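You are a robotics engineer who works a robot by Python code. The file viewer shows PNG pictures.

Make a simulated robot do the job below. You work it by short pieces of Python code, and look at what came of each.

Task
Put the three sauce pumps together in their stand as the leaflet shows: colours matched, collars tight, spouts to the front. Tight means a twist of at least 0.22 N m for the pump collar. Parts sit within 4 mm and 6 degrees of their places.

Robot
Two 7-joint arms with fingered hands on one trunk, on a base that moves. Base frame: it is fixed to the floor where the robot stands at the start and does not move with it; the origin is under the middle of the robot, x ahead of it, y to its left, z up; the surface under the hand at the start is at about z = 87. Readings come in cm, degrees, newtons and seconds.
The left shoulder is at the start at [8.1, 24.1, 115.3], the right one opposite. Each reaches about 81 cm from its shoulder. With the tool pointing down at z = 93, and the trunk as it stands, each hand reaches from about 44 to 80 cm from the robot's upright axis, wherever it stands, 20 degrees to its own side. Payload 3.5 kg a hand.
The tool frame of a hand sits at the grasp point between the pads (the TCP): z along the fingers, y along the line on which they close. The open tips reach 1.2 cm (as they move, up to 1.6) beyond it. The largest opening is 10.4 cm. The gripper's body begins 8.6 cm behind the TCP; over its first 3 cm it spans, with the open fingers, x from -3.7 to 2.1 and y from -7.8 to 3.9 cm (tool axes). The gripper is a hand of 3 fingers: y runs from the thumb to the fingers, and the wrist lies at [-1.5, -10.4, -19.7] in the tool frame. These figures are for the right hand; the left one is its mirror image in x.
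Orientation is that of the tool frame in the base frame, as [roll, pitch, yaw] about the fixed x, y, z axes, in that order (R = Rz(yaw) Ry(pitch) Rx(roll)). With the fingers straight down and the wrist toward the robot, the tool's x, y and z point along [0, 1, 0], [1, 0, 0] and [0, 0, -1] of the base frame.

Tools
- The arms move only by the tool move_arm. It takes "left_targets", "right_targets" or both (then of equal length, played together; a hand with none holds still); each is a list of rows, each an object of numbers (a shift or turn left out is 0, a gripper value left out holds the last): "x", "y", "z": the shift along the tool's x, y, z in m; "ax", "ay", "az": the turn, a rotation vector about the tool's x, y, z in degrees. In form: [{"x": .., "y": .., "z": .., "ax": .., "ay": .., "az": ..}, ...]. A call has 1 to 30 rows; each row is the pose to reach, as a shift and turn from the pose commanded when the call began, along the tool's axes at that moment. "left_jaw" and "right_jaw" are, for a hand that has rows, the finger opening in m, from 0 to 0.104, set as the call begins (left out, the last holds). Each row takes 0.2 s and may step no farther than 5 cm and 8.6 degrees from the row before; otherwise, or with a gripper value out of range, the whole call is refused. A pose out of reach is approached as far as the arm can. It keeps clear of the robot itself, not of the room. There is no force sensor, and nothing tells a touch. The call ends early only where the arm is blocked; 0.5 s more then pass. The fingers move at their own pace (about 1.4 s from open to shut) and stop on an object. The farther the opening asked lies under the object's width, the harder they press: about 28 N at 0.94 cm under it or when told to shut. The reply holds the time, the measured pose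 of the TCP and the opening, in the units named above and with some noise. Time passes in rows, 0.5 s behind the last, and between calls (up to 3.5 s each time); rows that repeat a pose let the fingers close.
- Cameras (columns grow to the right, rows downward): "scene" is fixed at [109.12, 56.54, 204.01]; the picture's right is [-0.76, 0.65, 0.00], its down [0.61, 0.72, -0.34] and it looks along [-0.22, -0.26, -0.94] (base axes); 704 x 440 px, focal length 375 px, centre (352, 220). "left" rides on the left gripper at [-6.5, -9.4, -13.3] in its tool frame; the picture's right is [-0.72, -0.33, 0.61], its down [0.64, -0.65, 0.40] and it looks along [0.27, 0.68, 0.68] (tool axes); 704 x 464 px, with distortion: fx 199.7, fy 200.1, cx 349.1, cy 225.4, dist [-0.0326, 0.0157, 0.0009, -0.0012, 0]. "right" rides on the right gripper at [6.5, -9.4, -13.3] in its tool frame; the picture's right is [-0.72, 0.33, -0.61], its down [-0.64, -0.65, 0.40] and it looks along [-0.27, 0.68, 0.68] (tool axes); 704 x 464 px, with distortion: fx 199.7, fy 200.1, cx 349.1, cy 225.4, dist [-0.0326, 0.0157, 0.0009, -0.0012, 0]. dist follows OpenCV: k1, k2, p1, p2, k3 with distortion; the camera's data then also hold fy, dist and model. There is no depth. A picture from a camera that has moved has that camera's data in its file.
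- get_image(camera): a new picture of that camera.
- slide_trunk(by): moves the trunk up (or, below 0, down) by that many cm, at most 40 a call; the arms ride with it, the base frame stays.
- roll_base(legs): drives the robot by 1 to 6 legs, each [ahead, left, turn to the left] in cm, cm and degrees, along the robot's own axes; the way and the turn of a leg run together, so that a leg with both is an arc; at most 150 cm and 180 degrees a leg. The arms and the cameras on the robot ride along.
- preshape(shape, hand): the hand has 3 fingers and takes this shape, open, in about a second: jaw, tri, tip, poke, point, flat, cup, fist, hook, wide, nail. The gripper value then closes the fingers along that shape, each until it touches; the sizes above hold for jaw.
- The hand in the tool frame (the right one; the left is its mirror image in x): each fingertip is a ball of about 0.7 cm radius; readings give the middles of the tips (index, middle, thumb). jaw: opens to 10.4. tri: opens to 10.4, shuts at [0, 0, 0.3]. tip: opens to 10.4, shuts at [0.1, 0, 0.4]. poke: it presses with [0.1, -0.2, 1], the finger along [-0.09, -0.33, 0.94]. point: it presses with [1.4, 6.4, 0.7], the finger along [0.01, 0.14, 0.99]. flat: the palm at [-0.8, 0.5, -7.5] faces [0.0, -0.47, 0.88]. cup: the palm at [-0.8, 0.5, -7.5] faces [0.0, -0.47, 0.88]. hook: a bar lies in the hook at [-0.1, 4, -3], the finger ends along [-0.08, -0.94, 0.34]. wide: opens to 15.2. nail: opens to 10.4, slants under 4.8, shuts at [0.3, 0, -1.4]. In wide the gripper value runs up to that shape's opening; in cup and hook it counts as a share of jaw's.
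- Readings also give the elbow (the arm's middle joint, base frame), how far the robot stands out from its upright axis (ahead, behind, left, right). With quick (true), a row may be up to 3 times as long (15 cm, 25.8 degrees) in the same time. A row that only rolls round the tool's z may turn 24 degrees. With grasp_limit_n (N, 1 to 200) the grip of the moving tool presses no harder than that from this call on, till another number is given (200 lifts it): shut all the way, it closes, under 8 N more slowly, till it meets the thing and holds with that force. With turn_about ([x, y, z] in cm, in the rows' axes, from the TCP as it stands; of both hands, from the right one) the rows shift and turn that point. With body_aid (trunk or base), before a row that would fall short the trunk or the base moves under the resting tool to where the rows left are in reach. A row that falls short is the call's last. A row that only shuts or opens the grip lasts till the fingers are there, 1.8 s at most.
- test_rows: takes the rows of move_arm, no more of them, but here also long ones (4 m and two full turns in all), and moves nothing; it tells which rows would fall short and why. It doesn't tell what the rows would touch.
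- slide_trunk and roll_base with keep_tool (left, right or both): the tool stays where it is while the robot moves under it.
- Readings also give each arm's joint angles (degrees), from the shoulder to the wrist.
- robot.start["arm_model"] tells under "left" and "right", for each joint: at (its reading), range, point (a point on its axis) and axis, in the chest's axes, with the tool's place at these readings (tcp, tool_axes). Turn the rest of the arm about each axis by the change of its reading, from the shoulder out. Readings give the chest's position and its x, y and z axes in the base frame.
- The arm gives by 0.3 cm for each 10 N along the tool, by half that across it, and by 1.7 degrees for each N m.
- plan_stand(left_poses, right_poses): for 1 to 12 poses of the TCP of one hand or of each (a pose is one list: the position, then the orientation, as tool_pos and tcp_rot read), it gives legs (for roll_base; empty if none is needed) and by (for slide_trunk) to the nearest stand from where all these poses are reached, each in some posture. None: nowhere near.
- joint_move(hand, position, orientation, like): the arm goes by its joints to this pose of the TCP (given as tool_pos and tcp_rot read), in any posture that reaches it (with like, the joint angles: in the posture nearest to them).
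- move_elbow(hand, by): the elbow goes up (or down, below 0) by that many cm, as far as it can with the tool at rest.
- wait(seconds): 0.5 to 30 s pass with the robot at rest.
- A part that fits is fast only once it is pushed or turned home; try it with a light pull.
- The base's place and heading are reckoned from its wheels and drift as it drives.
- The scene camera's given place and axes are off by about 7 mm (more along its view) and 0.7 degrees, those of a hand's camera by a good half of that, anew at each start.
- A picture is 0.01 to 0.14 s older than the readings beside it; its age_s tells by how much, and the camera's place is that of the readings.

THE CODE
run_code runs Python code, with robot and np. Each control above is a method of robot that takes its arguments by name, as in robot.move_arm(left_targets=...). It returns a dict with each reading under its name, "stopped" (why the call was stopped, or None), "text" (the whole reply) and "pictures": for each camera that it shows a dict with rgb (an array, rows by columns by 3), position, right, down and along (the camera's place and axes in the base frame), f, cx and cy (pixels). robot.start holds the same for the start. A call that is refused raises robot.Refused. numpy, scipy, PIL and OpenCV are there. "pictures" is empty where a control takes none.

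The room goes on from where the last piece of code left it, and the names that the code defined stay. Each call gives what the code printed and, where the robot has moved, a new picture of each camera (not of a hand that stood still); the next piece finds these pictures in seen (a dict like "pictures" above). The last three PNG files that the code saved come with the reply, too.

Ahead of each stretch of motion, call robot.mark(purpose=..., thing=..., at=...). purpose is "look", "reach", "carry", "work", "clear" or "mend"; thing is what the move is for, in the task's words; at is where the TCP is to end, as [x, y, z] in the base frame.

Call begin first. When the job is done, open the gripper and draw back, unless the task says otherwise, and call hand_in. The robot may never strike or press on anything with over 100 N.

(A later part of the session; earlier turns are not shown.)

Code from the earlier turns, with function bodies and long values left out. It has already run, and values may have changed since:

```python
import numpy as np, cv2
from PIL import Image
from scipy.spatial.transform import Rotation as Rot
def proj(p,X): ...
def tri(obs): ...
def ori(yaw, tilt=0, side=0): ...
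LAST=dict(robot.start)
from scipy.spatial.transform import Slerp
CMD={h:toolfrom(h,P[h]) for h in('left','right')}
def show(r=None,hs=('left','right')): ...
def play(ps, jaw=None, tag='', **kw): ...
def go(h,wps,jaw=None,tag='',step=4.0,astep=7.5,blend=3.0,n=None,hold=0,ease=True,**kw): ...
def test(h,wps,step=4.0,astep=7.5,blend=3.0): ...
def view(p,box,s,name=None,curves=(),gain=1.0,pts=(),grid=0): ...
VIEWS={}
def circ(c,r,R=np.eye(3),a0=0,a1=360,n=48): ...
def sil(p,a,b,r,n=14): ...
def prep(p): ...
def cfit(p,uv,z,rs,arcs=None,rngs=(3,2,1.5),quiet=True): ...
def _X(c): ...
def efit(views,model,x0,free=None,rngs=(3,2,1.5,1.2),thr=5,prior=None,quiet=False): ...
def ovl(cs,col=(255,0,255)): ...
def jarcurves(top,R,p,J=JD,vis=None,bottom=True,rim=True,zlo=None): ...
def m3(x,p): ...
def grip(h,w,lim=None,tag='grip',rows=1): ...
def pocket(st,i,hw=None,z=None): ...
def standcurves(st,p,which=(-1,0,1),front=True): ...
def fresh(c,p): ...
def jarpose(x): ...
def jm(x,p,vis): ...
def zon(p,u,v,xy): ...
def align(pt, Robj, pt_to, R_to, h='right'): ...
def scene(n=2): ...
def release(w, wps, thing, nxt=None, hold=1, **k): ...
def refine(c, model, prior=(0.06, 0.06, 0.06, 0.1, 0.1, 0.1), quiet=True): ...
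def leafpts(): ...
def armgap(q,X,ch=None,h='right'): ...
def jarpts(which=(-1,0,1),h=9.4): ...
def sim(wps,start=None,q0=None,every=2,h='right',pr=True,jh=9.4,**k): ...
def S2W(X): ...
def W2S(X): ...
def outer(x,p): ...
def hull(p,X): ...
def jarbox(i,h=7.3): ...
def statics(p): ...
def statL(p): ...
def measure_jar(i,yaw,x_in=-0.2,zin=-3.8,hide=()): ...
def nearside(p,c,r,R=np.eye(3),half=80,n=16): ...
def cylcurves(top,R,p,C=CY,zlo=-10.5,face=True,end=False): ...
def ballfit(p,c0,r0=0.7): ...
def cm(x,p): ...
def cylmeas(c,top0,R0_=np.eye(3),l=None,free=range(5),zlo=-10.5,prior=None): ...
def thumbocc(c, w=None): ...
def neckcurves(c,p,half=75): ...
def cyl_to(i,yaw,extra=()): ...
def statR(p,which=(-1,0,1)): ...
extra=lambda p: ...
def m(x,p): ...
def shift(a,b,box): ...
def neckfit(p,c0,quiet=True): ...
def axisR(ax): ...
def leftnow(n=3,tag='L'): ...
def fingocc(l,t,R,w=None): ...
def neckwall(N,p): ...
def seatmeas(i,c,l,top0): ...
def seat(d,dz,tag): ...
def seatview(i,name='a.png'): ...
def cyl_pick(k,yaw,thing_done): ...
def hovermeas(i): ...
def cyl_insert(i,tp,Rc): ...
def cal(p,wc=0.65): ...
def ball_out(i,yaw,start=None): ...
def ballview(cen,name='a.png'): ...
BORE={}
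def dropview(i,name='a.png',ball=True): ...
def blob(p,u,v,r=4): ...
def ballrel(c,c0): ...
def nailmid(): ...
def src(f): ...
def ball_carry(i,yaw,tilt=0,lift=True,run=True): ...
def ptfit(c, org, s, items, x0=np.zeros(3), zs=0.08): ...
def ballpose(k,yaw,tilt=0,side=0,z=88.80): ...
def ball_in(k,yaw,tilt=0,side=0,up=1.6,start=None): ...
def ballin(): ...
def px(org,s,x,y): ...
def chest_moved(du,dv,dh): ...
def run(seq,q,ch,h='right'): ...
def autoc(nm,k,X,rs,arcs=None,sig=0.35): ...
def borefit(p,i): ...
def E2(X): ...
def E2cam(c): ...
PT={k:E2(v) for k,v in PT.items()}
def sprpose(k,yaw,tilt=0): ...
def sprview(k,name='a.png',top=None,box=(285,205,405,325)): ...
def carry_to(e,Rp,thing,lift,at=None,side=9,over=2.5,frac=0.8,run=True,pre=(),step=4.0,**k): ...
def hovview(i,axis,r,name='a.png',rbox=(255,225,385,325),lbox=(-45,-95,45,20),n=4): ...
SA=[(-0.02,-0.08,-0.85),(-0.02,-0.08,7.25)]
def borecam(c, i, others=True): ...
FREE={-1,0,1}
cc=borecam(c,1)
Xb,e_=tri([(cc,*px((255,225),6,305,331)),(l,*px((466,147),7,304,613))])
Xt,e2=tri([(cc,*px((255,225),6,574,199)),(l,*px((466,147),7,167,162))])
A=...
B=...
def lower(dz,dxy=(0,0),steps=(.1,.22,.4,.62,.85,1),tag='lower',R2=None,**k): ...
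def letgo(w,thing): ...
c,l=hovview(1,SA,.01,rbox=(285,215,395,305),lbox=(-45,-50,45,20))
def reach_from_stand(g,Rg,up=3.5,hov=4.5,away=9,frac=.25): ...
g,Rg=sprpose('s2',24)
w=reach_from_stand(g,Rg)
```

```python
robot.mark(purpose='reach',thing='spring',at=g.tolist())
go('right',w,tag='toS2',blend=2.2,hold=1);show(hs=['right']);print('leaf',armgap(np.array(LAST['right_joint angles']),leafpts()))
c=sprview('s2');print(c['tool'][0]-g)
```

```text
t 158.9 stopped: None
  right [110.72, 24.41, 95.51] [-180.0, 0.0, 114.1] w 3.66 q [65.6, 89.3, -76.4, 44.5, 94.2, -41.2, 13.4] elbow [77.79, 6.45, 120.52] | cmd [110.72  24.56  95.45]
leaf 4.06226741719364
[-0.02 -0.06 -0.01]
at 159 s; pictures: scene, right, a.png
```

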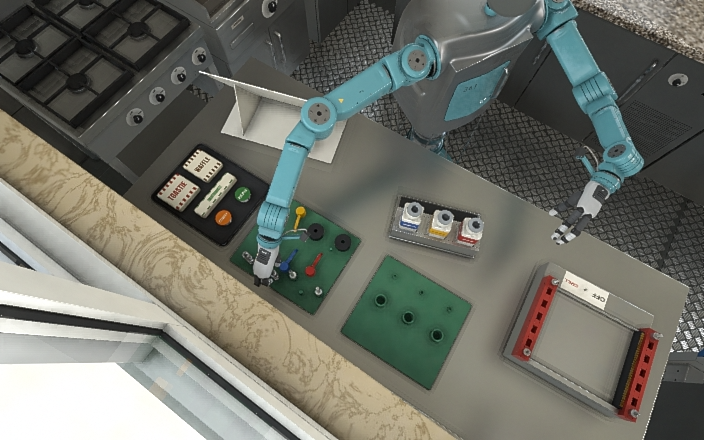

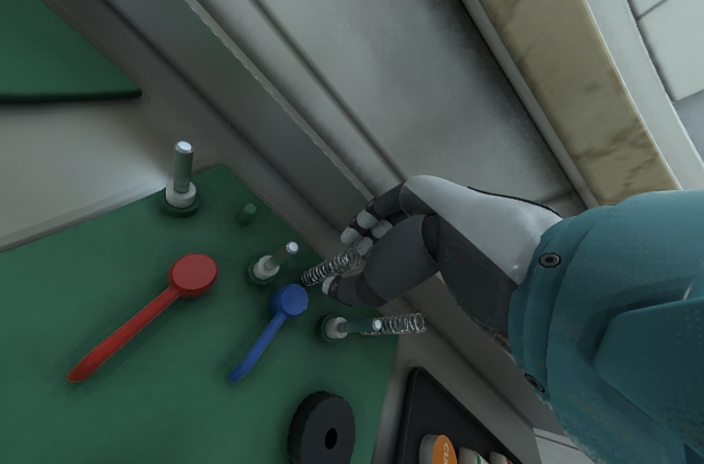

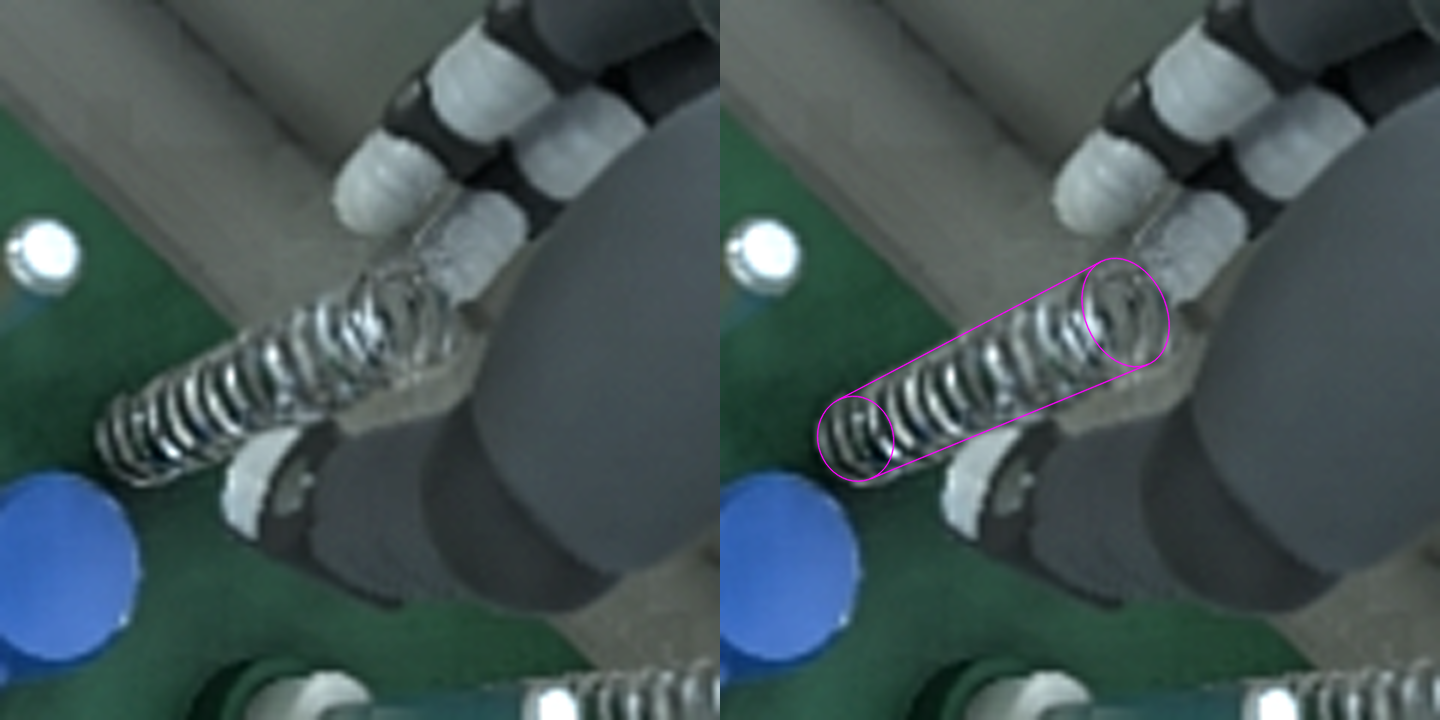

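```python
R25=c
grip('right',0,6);print(LAST['right_grip_width'],LAST['right_fingertips'])
SA=[(-0.08,-0.03,-0.75),(-0.08,-0.03,7.5)]
if 0.8<LAST['right_grip_width']<1.4:
    Rp=ori(80);e=BORE[0]+[0,0,1.2]-Rp@SA[1]
    if carry_to(e,Rp,'spring',11.5,at=BORE[0]+[0,0,1.6],pre=(0.8,)): c,l=hovview(0,SA,.82)
```

```text
1.09 [[0.56, 1.16, 0.36], [-1.13, 1.01, 0.42], [0.04, -1.61, 0.3]]
rows 18 max err 0.01 min leaf 4.1 min jars 21.1 min margin 20.0 q end [ 83.  74. -51. 124.  74. -88.  45.]
20 every row is in reach
t 165.0 stopped: None
  right [63.27, 45.22, 112.82] [179.9, -0.4, 169.9] w 0.92 q [86.9, 76.0, -56.4, 124.6, 74.9, -85.3, 45.6] elbow [77.37, 13.11, 121.85] | cmd [ 63.25  45.4  112.72]
[[0.56, 1.16, 0.36], [-1.19, 0.9, 0.35], [-0.03, -1.52, 0.32]]
  left drift [ 0.02 -0.03  0.01  0.01  0.02  0.  ] 9
left box (522, 112, 612, 227) rows from 600
at 165 s; pictures: scene, right, a.png
```

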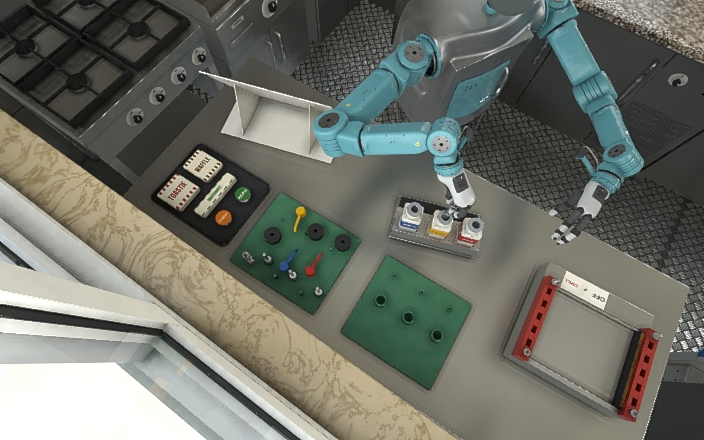

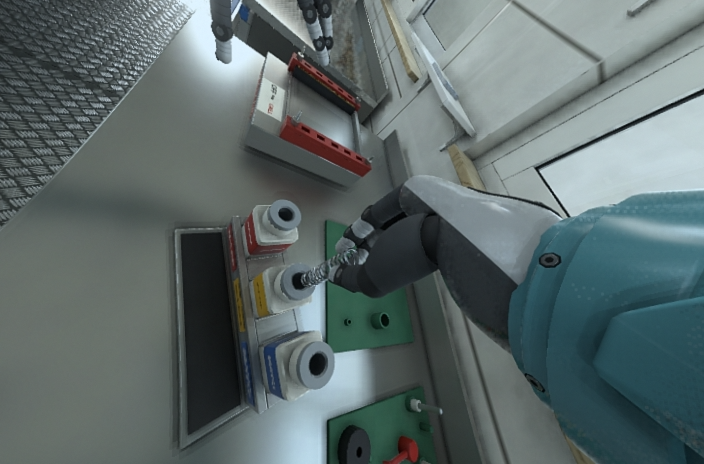

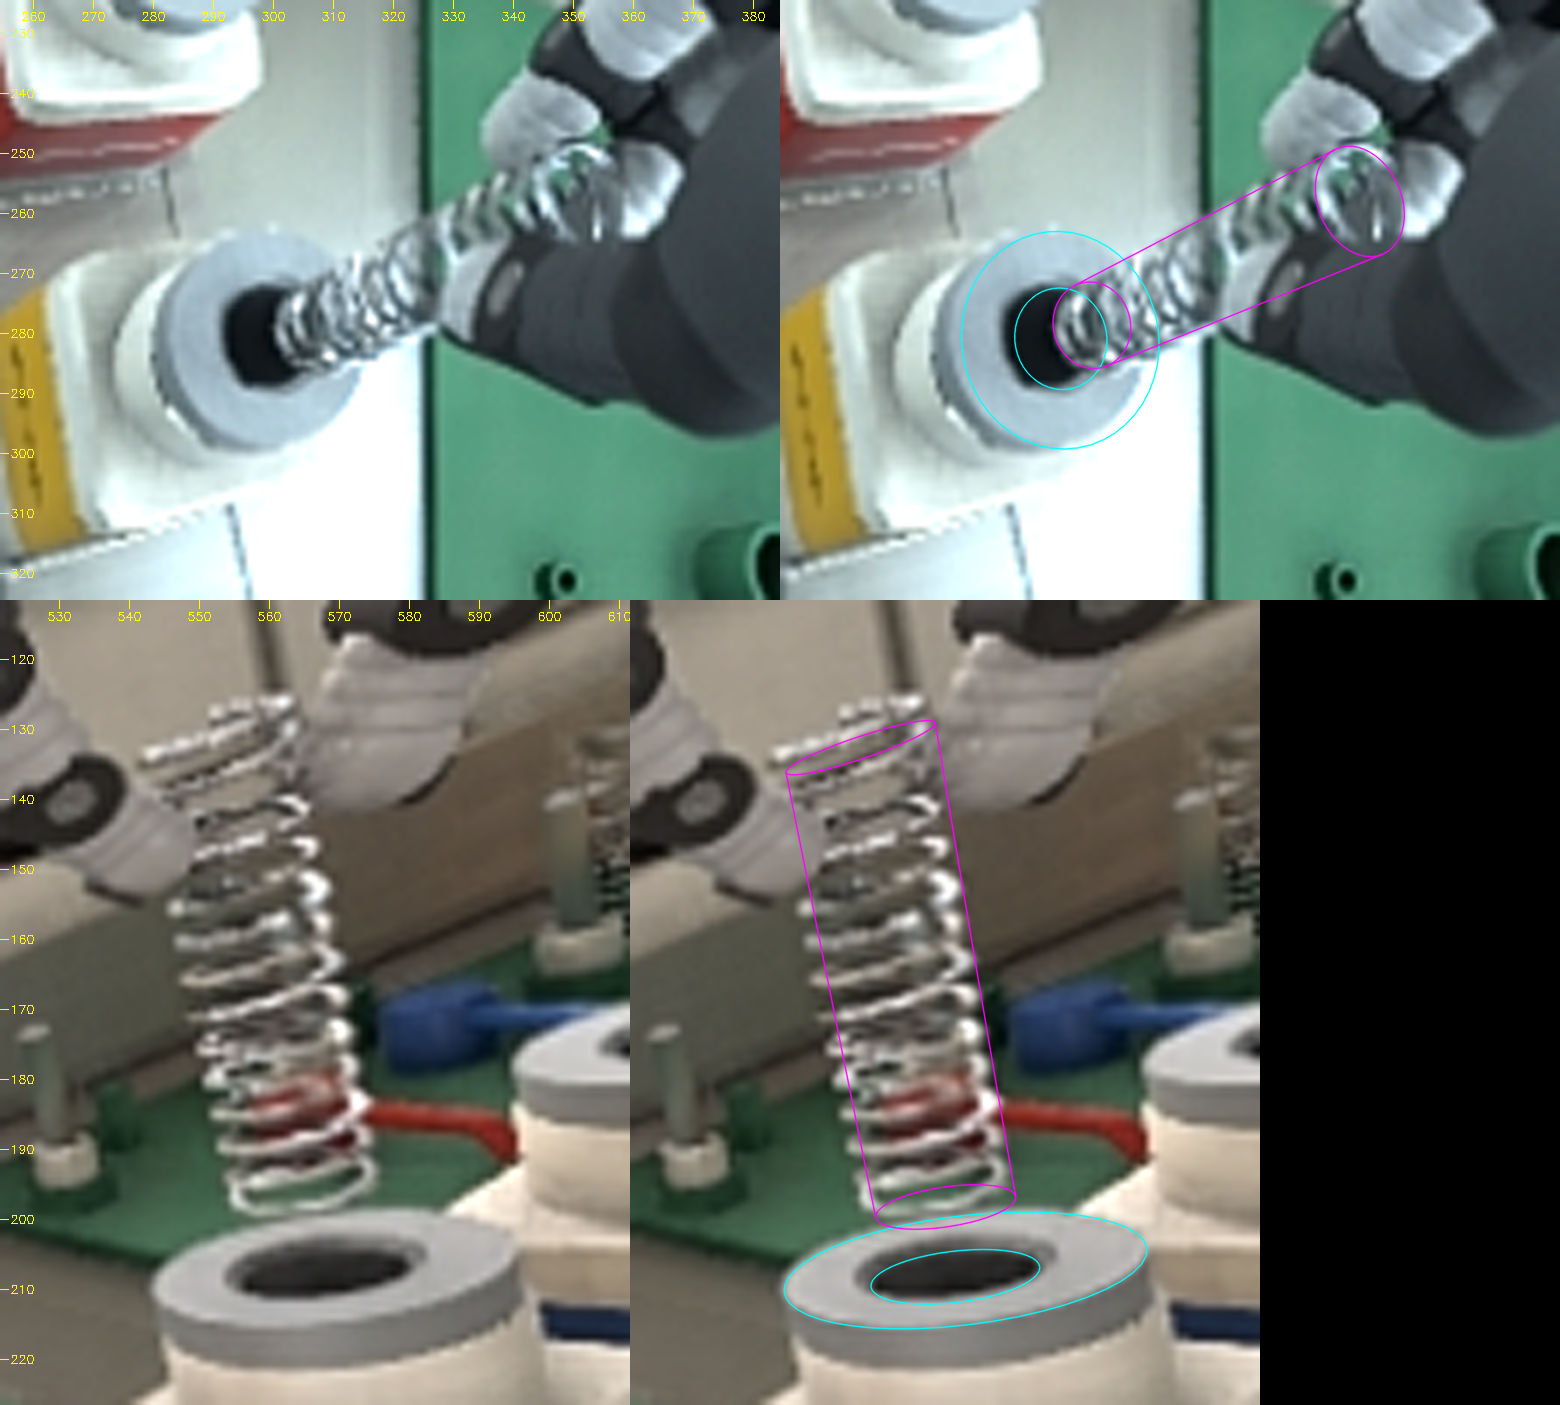

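```python
FREE={-1,0}
cc=borecam(c,0)
Xb,e_=tri([(cc,*px((255,225),6,313,331)),(l,*px((522,112),7,303,590))]);Xt,e2=tri([(cc,*px((255,225),6,577,198)),(l,*px((522,112),7,219,130))])
print(Xb-BORE[0],e_,Xt-BORE[0],e2)
off=(Xb-BORE[0])[:2]
if np.linalg.norm(off)<0.35 and max(e_)<0.15:
    lower(7.15,-off*0.8);print(LAST['right_fingertips'])
    c,l=hovview(0,SA,.82,rbox=(285,215,395,305),lbox=(-45,-50,45,20))
```

```text
fit [-0.14, 0.05, -0.35] n 89 mad 0.16 sd [0.03, 0.01, 0.06]
[ 0.28 -0.11  1.42] [0.03, 0.03] [ 0.12 -0.06  9.77] [0.01, 0.01]
[[0.56, 1.16, 0.36], [-1.07, 0.92, 0.46], [-0.12, -1.51, 0.23]]
  left drift [ 0.03 -0.03  0.    0.02  0.02 -0.  ] 9
left box (522, 157, 612, 227) rows from 540
at 167 s; pictures: scene, right, a.png
```

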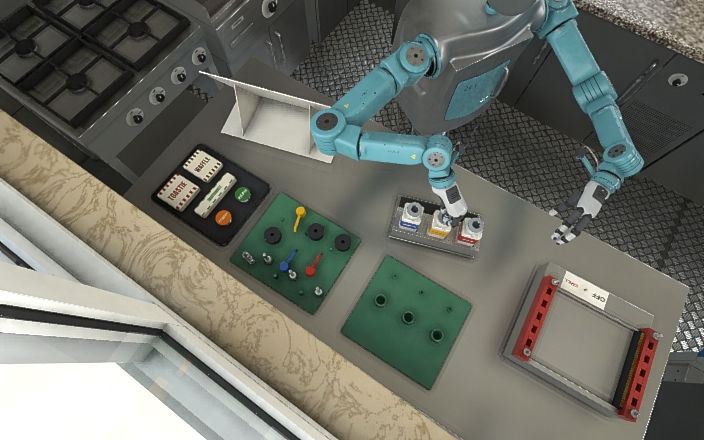

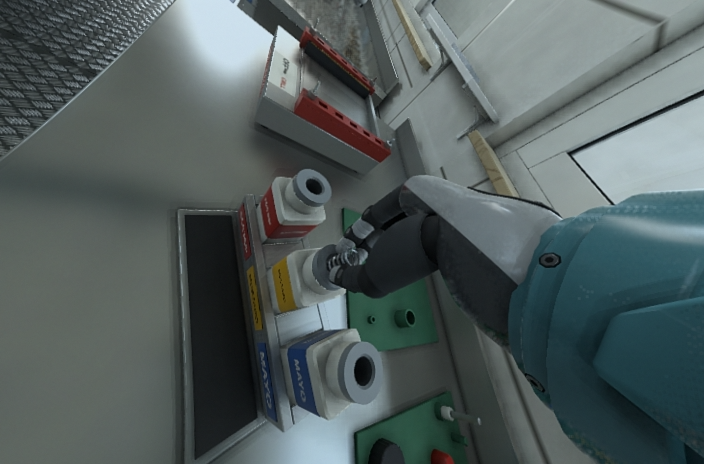

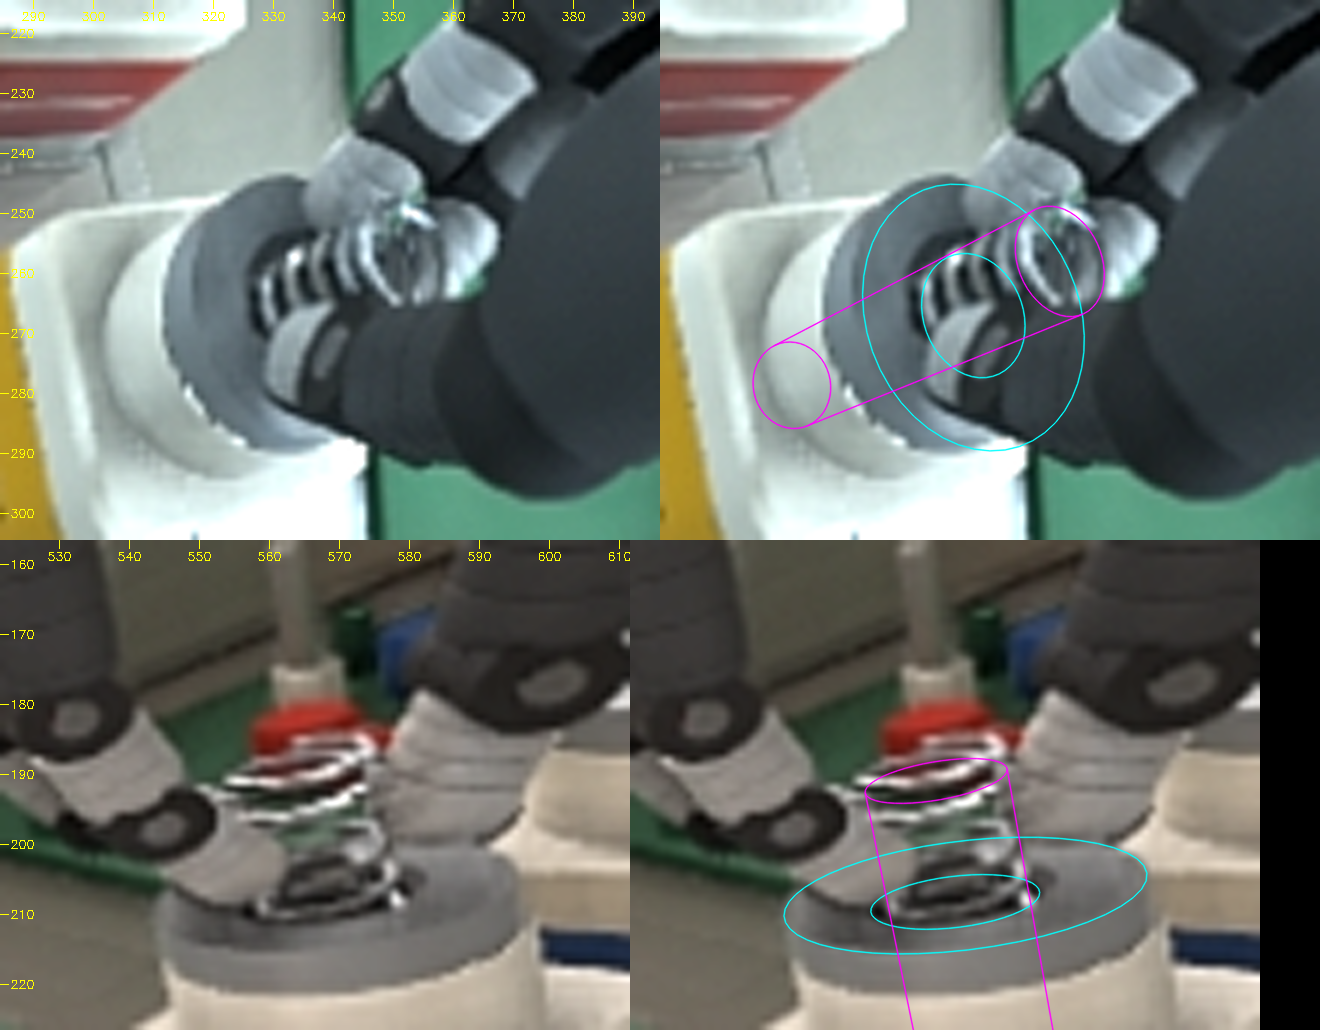

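```python
letgo(3.8,'spring')
c,l=hovview(0,SA,.01,rbox=(285,215,395,305),lbox=(-45,-50,45,20))
for y in (5,12,20):
    g,Rg=sprpose('s3',y);w=reach_from_stand(g,Rg);sim(w,blend=2.2,jh=10.1,pr=False)
g,Rg=sprpose('s3',12);w=reach_from_stand(g,Rg);test('right',w)
```

```text
left drift [ 0.01 -0.03  0.    0.02  0.01  0.  ] 9
left box (522, 157, 612, 227) rows from 540
rows 19 max err 0.01 min leaf 4.4 min jars 18.2 min margin 16.0 q end [ 70.  91. -89.  37.  94. -41.  27.]
rows 18 max err 0.01 min leaf 4.4 min jars 18.2 min margin 16.0 q end [ 72.  91. -92.  35. 105. -39.  13.]
rows 18 max err 0.02 min leaf 4.4 min jars 18.2 min margin 16.0 q end [ 74.  90. -96.  29. 120. -39.  -7.]
18 every row is in reach
at 168 s; pictures: scene, right, a.png
```

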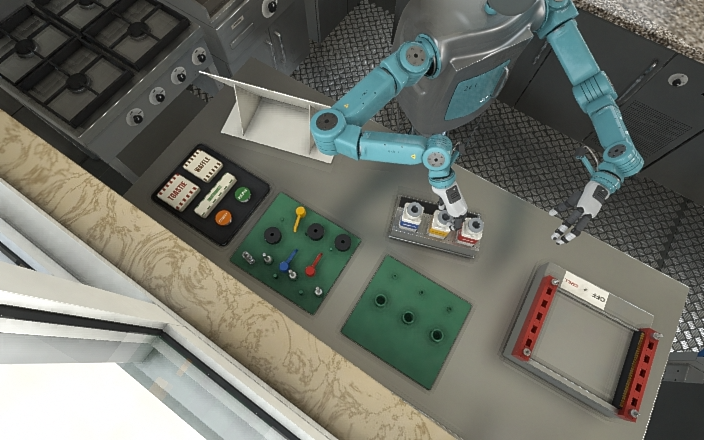

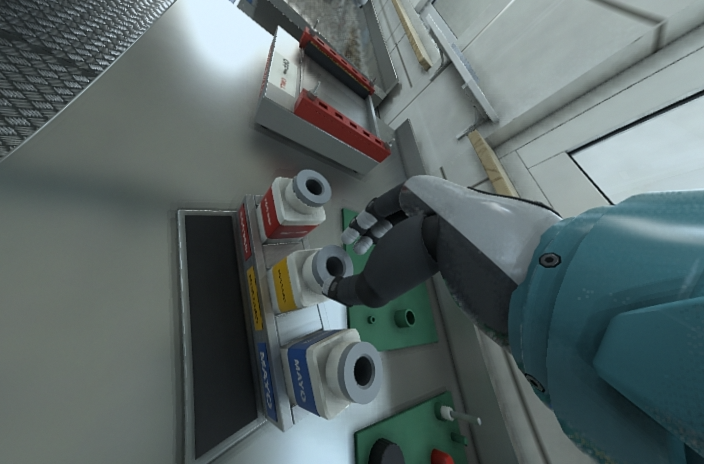

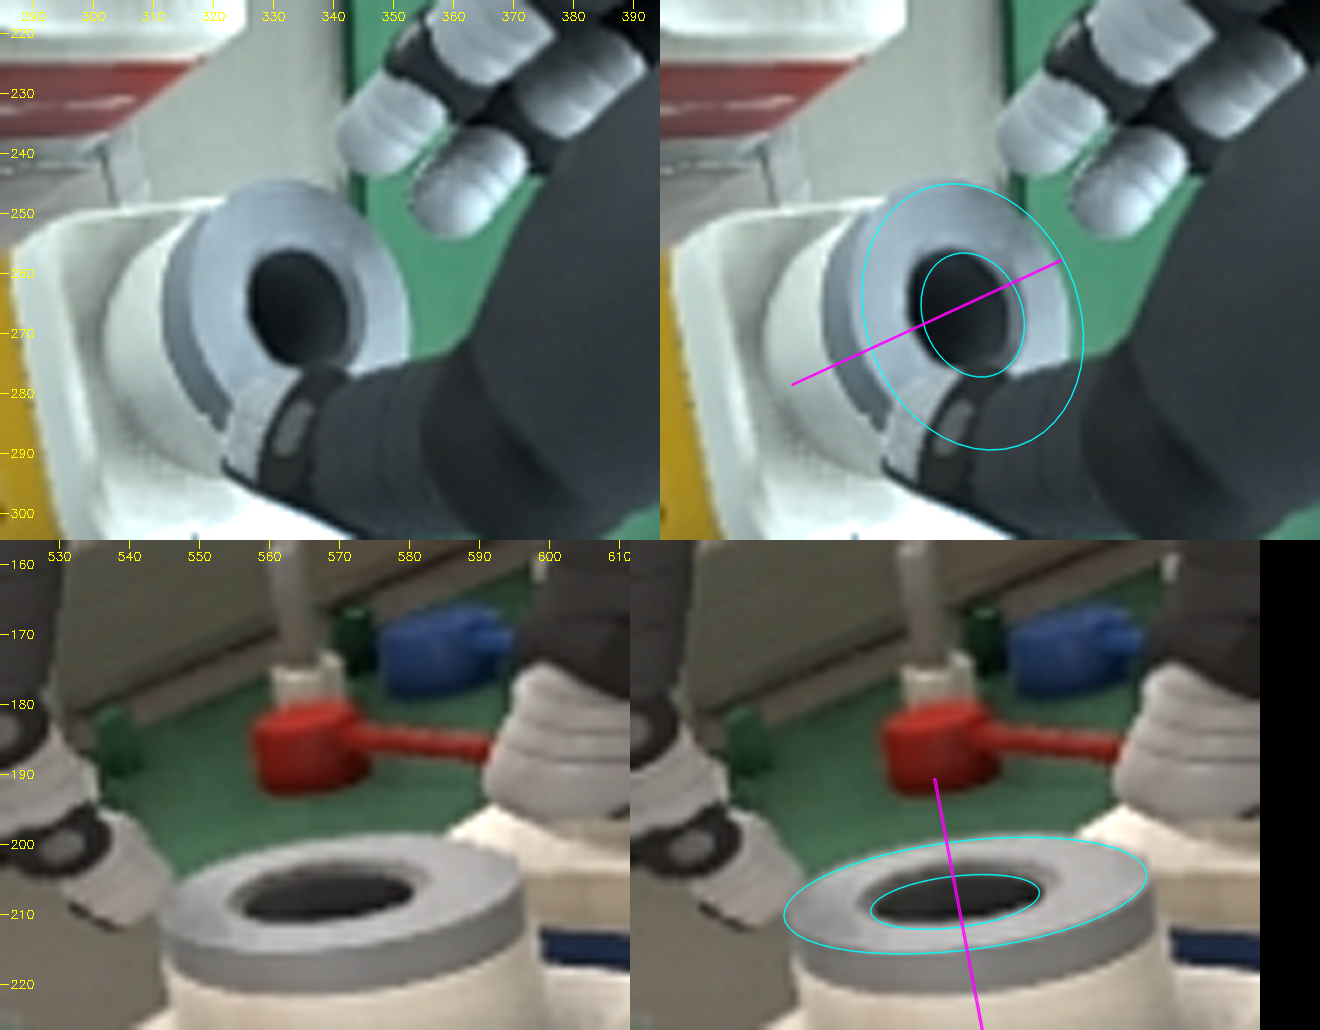

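```python
robot.mark(purpose='reach',thing='spring',at=g.tolist())
go('right',w,tag='toS3',blend=2.2,hold=1);show(hs=['right']);print('leaf',armgap(np.array(LAST['right_joint angles']),leafpts()))
c=sprview('s3');print(c['tool'][0]-g);R26=c
```

```text
t 172.0 stopped: None
  right [113.66, 15.48, 95.37] [-179.7, -0.1, 101.9] w 3.64 q [72.3, 91.8, -91.6, 35.5, 104.3, -39.6, 12.8] elbow [77.2, 4.96, 120.85] | cmd [113.74  15.64  95.45]
leaf 4.397506910802237
[-0.04 -0.08 -0.03]
at 172 s; pictures: scene, right, a.png
```

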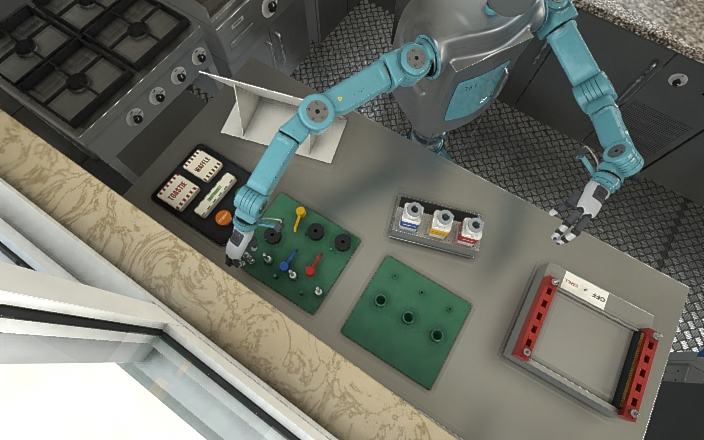

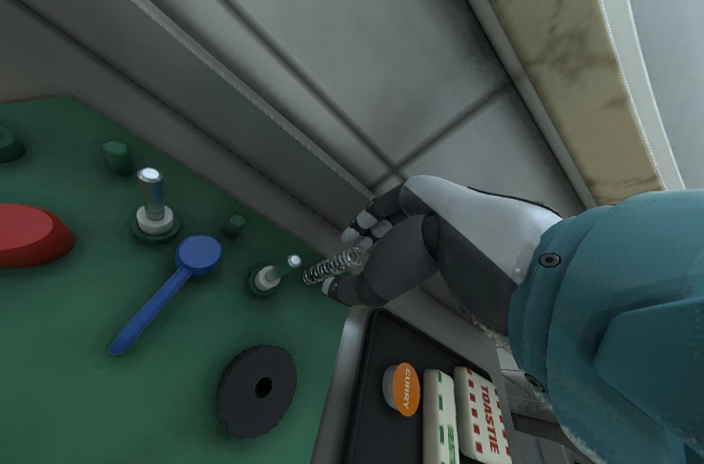

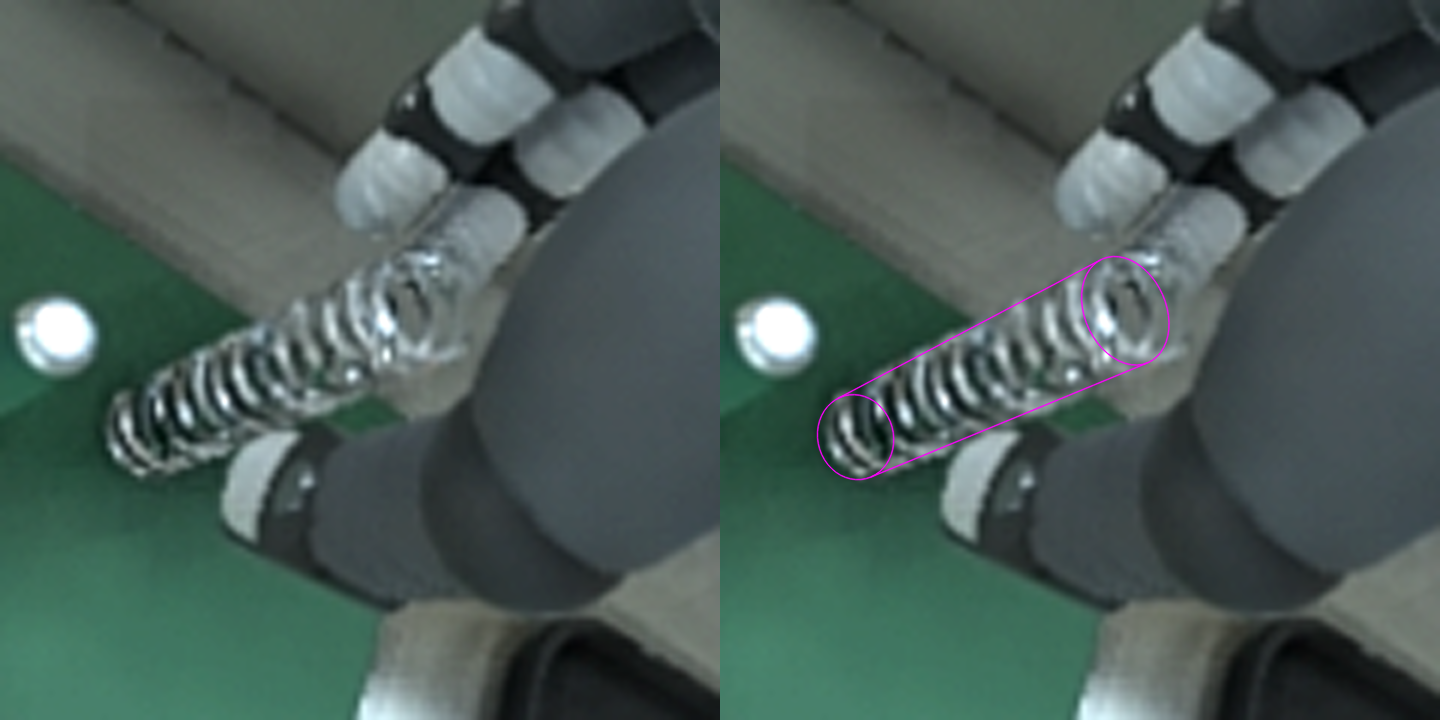

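```python
grip('right',0,6);print(LAST['right_grip_width'],LAST['right_fingertips'])
SA=[(-0.1,0.0,-1.0),(-0.1,0.0,7.25)]
if 0.8<LAST['right_grip_width']<1.4:
    Rp=ori(85);e=BORE[-1]+[-0.1,0,1.0]-Rp@SA[1]
    if carry_to(e,Rp,'spring',11.5,at=BORE[-1]+[0,0,1.6],pre=(0.8,)): c,l=hovview(-1,SA,.82,lbox=(-50,-105,50,15))
```

```text
0.87 [[0.55, 0.95, 0.46], [-1.13, 1.19, 0.43], [0.0, -1.51, 0.28]]
rows 18 max err 0.02 min leaf 4.2 min jars 24.1 min margin 15.0 q end [ 86.  98. -58. 129.  88. -73.  28.]
19 every row is in reach
t 177.8 stopped: None
  right [68.39, 37.78, 112.24] [-180.0, 0.0, 174.7] w 0.78 q [85.9, 97.9, -57.5, 129.0, 88.0, -73.0, 28.4] elbow [76.98, 1.66, 123.56] | cmd [ 68.34  37.92 112.25]
[[0.66, 0.76, 0.45], [-1.1, 1.17, 0.4], [-0.04, -1.49, 0.27]]
  left drift [ 0.02 -0.02  0.01  0.02  0.02 -0.  ] 9
left box (573, 68, 673, 188) rows from 600
at 178 s; pictures: scene, right, a.png
```

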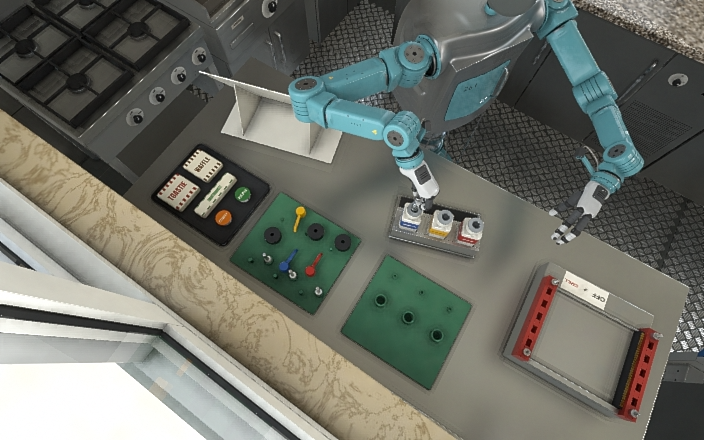

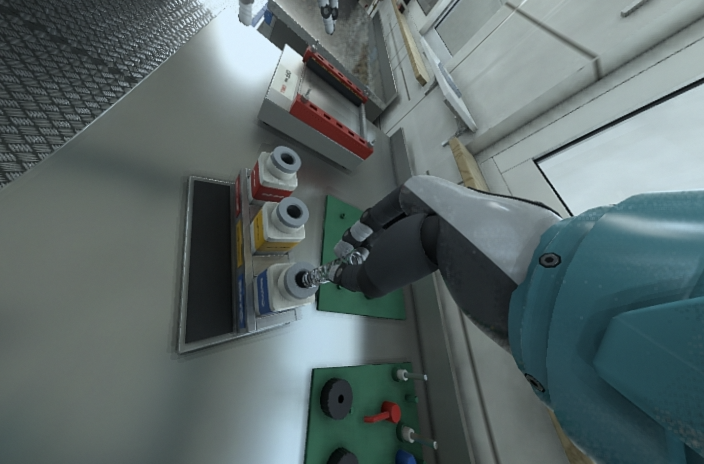

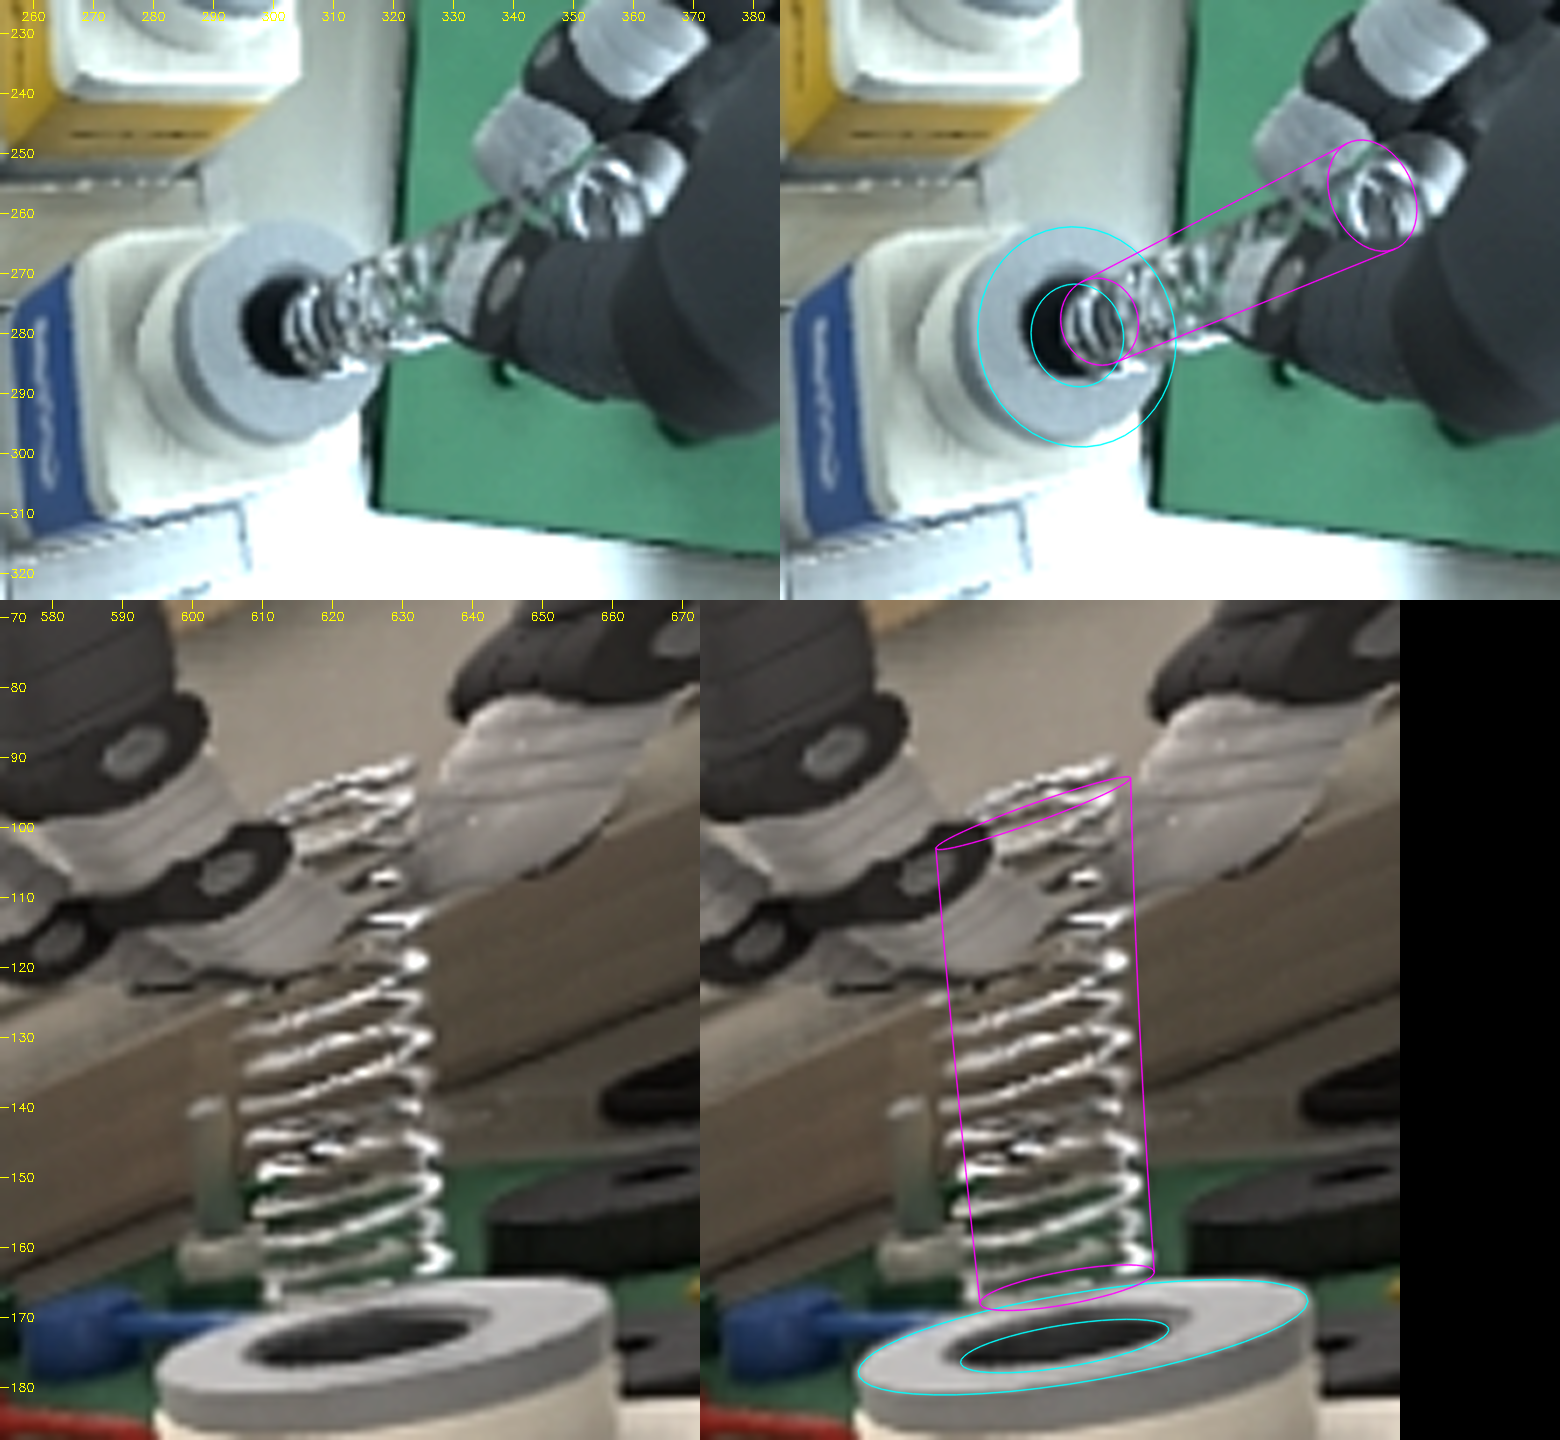

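```python
FREE={-1,0,1}
cc=borecam(c,-1)
Xb,e_=tri([(cc,*px((255,225),6,322,333)),(l,*px((573,68),7,356,682))]);Xt,e2=tri([(cc,*px((255,225),6,606,203)),(l,*px((573,68),7,320,197))])
print(Xb-BORE[-1],e_,Xt-BORE[-1],e2,'in tool',cc['tool'][1].T@(Xb-cc['tool'][0]),cc['tool'][1].T@(Xt-cc['tool'][0]))
A=view(cc,(270,235,370,310),8,None,ovl([circ(BORE[-1],2.13),circ(BORE[-1]-[0,0,.15],1.0)],(0,255,255))+ovl([circ(Xb,.8),circ(Xt,.8)]),1.5)
B=view(l,(585,85,665,185),6,None,ovl([circ(BORE[-1],2.13),circ(BORE[-1]-[0,0,.15],1.0)],(0,255,255))+ovl([circ(Xb,.8),circ(Xt,.8)]),1.3)
Image.fromarray(np.hstack([A,B])).save('a.png')
```

```text
fit [-0.15, 0.14, -0.24] n 137 mad 0.15 sd [0.01, 0.02, 0.03]
[ 0.31 -0.22  0.93] [0.02, 0.02] [ 0.28 -0.18  9.48] [0.01, 0.01] in tool [-0.37 -0.01  7.55] [-0.35  0.02 -1.  ]
at 178 s; pictures: a.png
```

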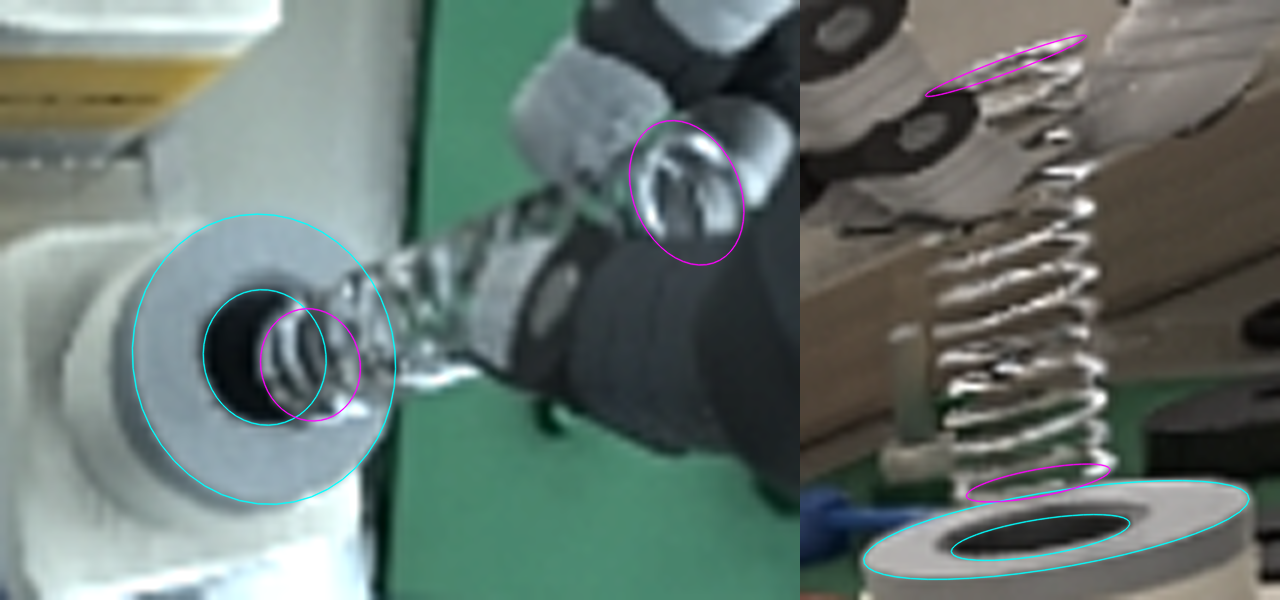

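```python
off=(Xb-BORE[-1])[:2]
lower(6.75,-off*0.95,steps=(.0,.07,.22,.42,.65,.87,1));print(LAST['right_fingertips'])
SA=[(-0.35,0.0,-1.0),(-0.35,0.0,7.4)]
c,l=hovview(-1,SA,.82,rbox=(285,215,395,305),lbox=(-50,-50,50,20))
```

```text
[[0.66, 0.76, 0.45], [-1.1, 1.18, 0.42], [-0.04, -1.49, 0.27]]
  left drift [ 0.   -0.04  0.02  0.02  0.   -0.01] 9
left box (573, 123, 673, 193) rows from 540
at 180 s; pictures: scene, right, a.png
```

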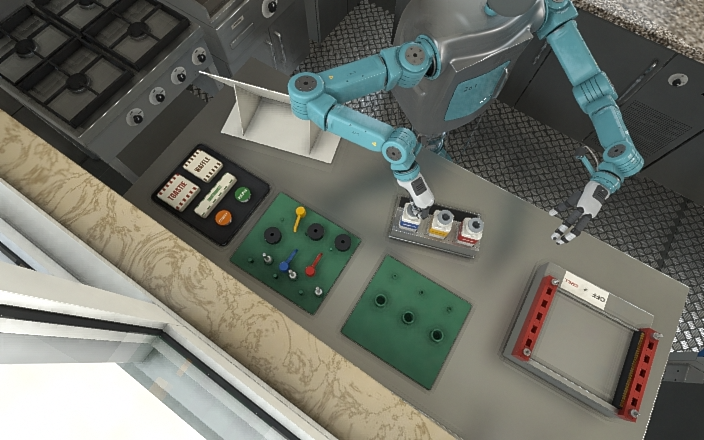

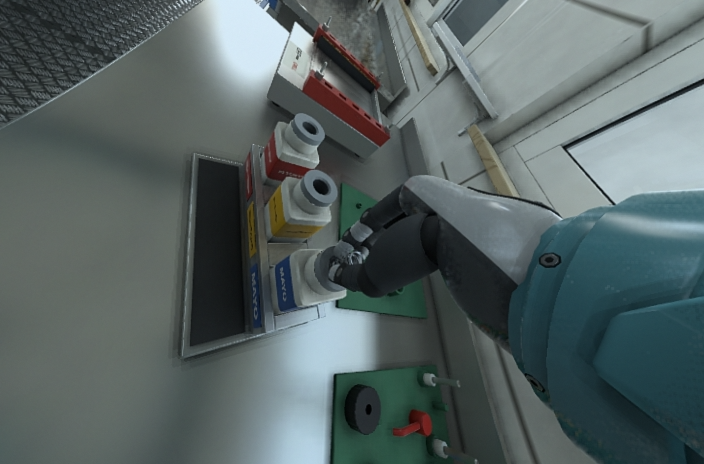

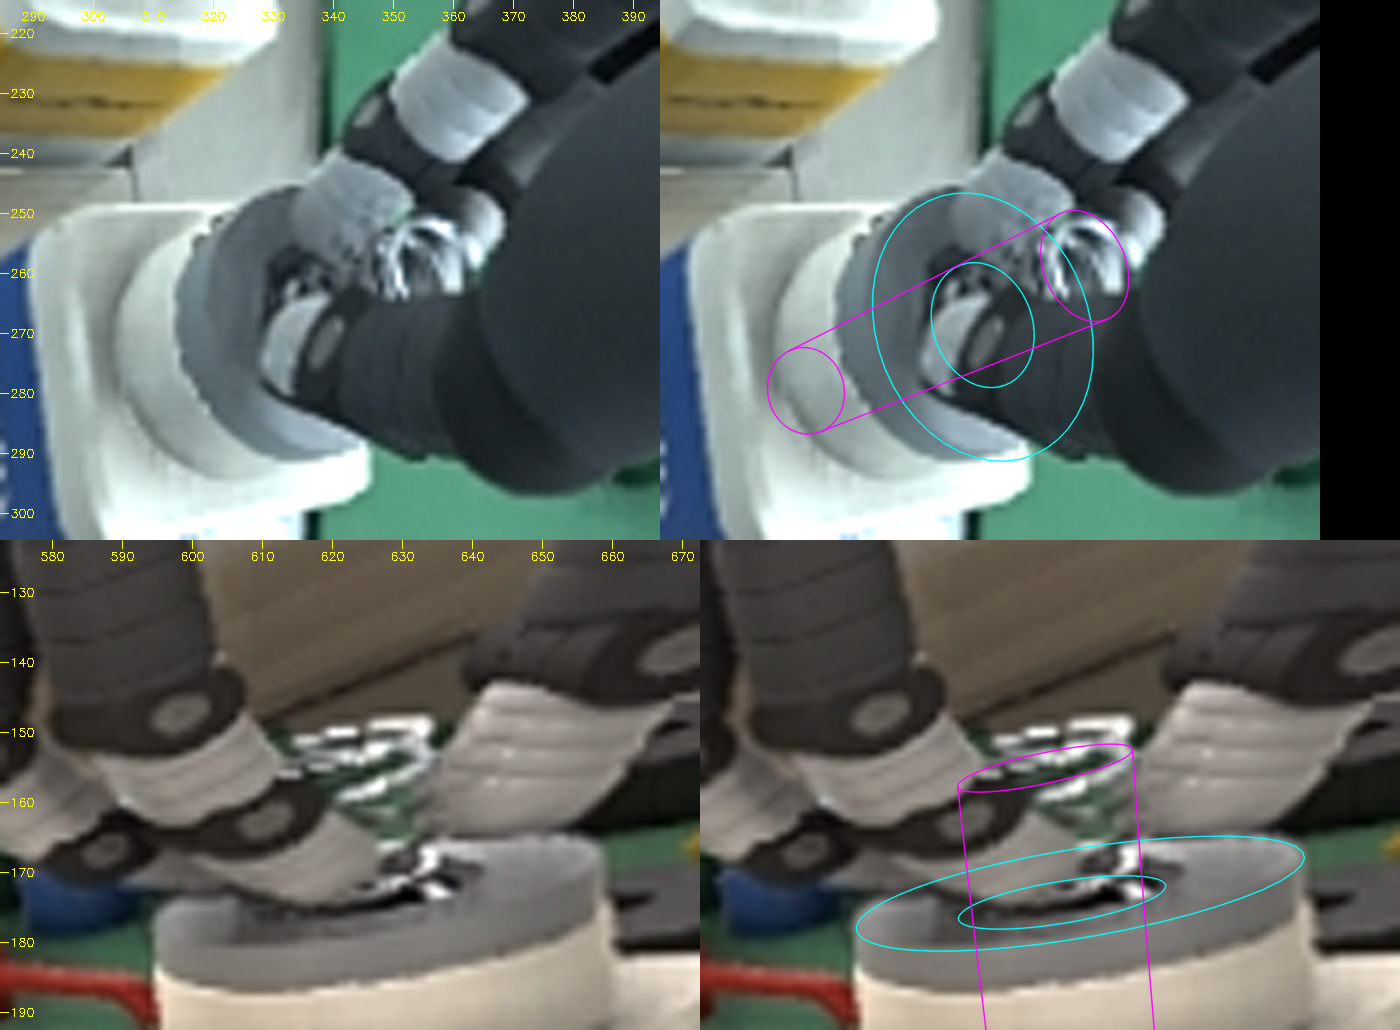

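```python
letgo(3.2,'spring')
c,l=hovview(-1,SA,.01,rbox=(285,215,395,305),lbox=(-50,-50,50,20))
# piston model from close views
def piston(top,R,p,rs=0.47,rp=0.93,zp=-5.06,zb=-7.65,stem=(-4.8,-0.4),plung=None,bottom=False,topring=True):
    ax=R[:,2];P=lambda z:top+ax*z;cs=[]
    if stem: cs+=sil(p,P(stem[0]),P(stem[1]),rs)
    pl=plung or(zb+.3,zp-.2);cs+=sil(p,P(pl[0]),P(pl[1]),rp,8)
    if topring: cs+=[nearside(p,P(zp),rp,R,70)]
    if bottom: cs+=[nearside(p,P(zb),rp,R,75)]
    return cs
V18={k:v for k,v in VIEWS['R18']['cam'].items()};V24={k:v for k,v in VIEWS['R24']['cam'].items()}
for nm,k in[(V18,'p1'),(V24,'p3'),(V24,'p2'),(V24,'p1')]:
    x=efit([nm],lambda x,p:piston(np.r_[x[:2],95.82],np.eye(3),p,x[2],x[3],x[4],plung=(-6.3,-5.3)),np.r_[PT[k][:2],.47,.93,-5.06],prior=(.1,.1,1,1,1))
A=view(V24,(350,365,450,425),10,'b.png',ovl(piston(PT['p3'],np.eye(3),V24,plung=(-6.3,-5.3))+[circ(PT['p3']-[0,0,d],r_) for d,r_ in[(7.7,1.35),(6.5,1.35)]]),1.8)
```

```text
left drift [ 0.02 -0.03  0.    0.02  0.01 -0.01] 9
left box (573, 123, 673, 193) rows from 540
fit [103.57, 36.71, 0.51, 0.96, -5.13] n 49 mad 0.15 sd [0.08, 0.07, 0.02, 0.01, 0.07]
fit [109.6, 18.77, 0.49, 0.95, -5.25] n 48 mad 0.08 sd [0.07, 0.07, 0.03, 0.01, 0.1]
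fit [106.57, 27.76, 0.48, 0.95, -5.18] n 51 mad 0.15 sd [0.09, 0.05, 0.02, 0.02, 0.17]
fit [103.57, 36.74, 0.5, 0.95, -5.3] n 53 mad 0.14 sd [0.09, 0.04, 0.02, 0.02, 0.23]
at 181 s; pictures: scene, right, a.png, b.png
```

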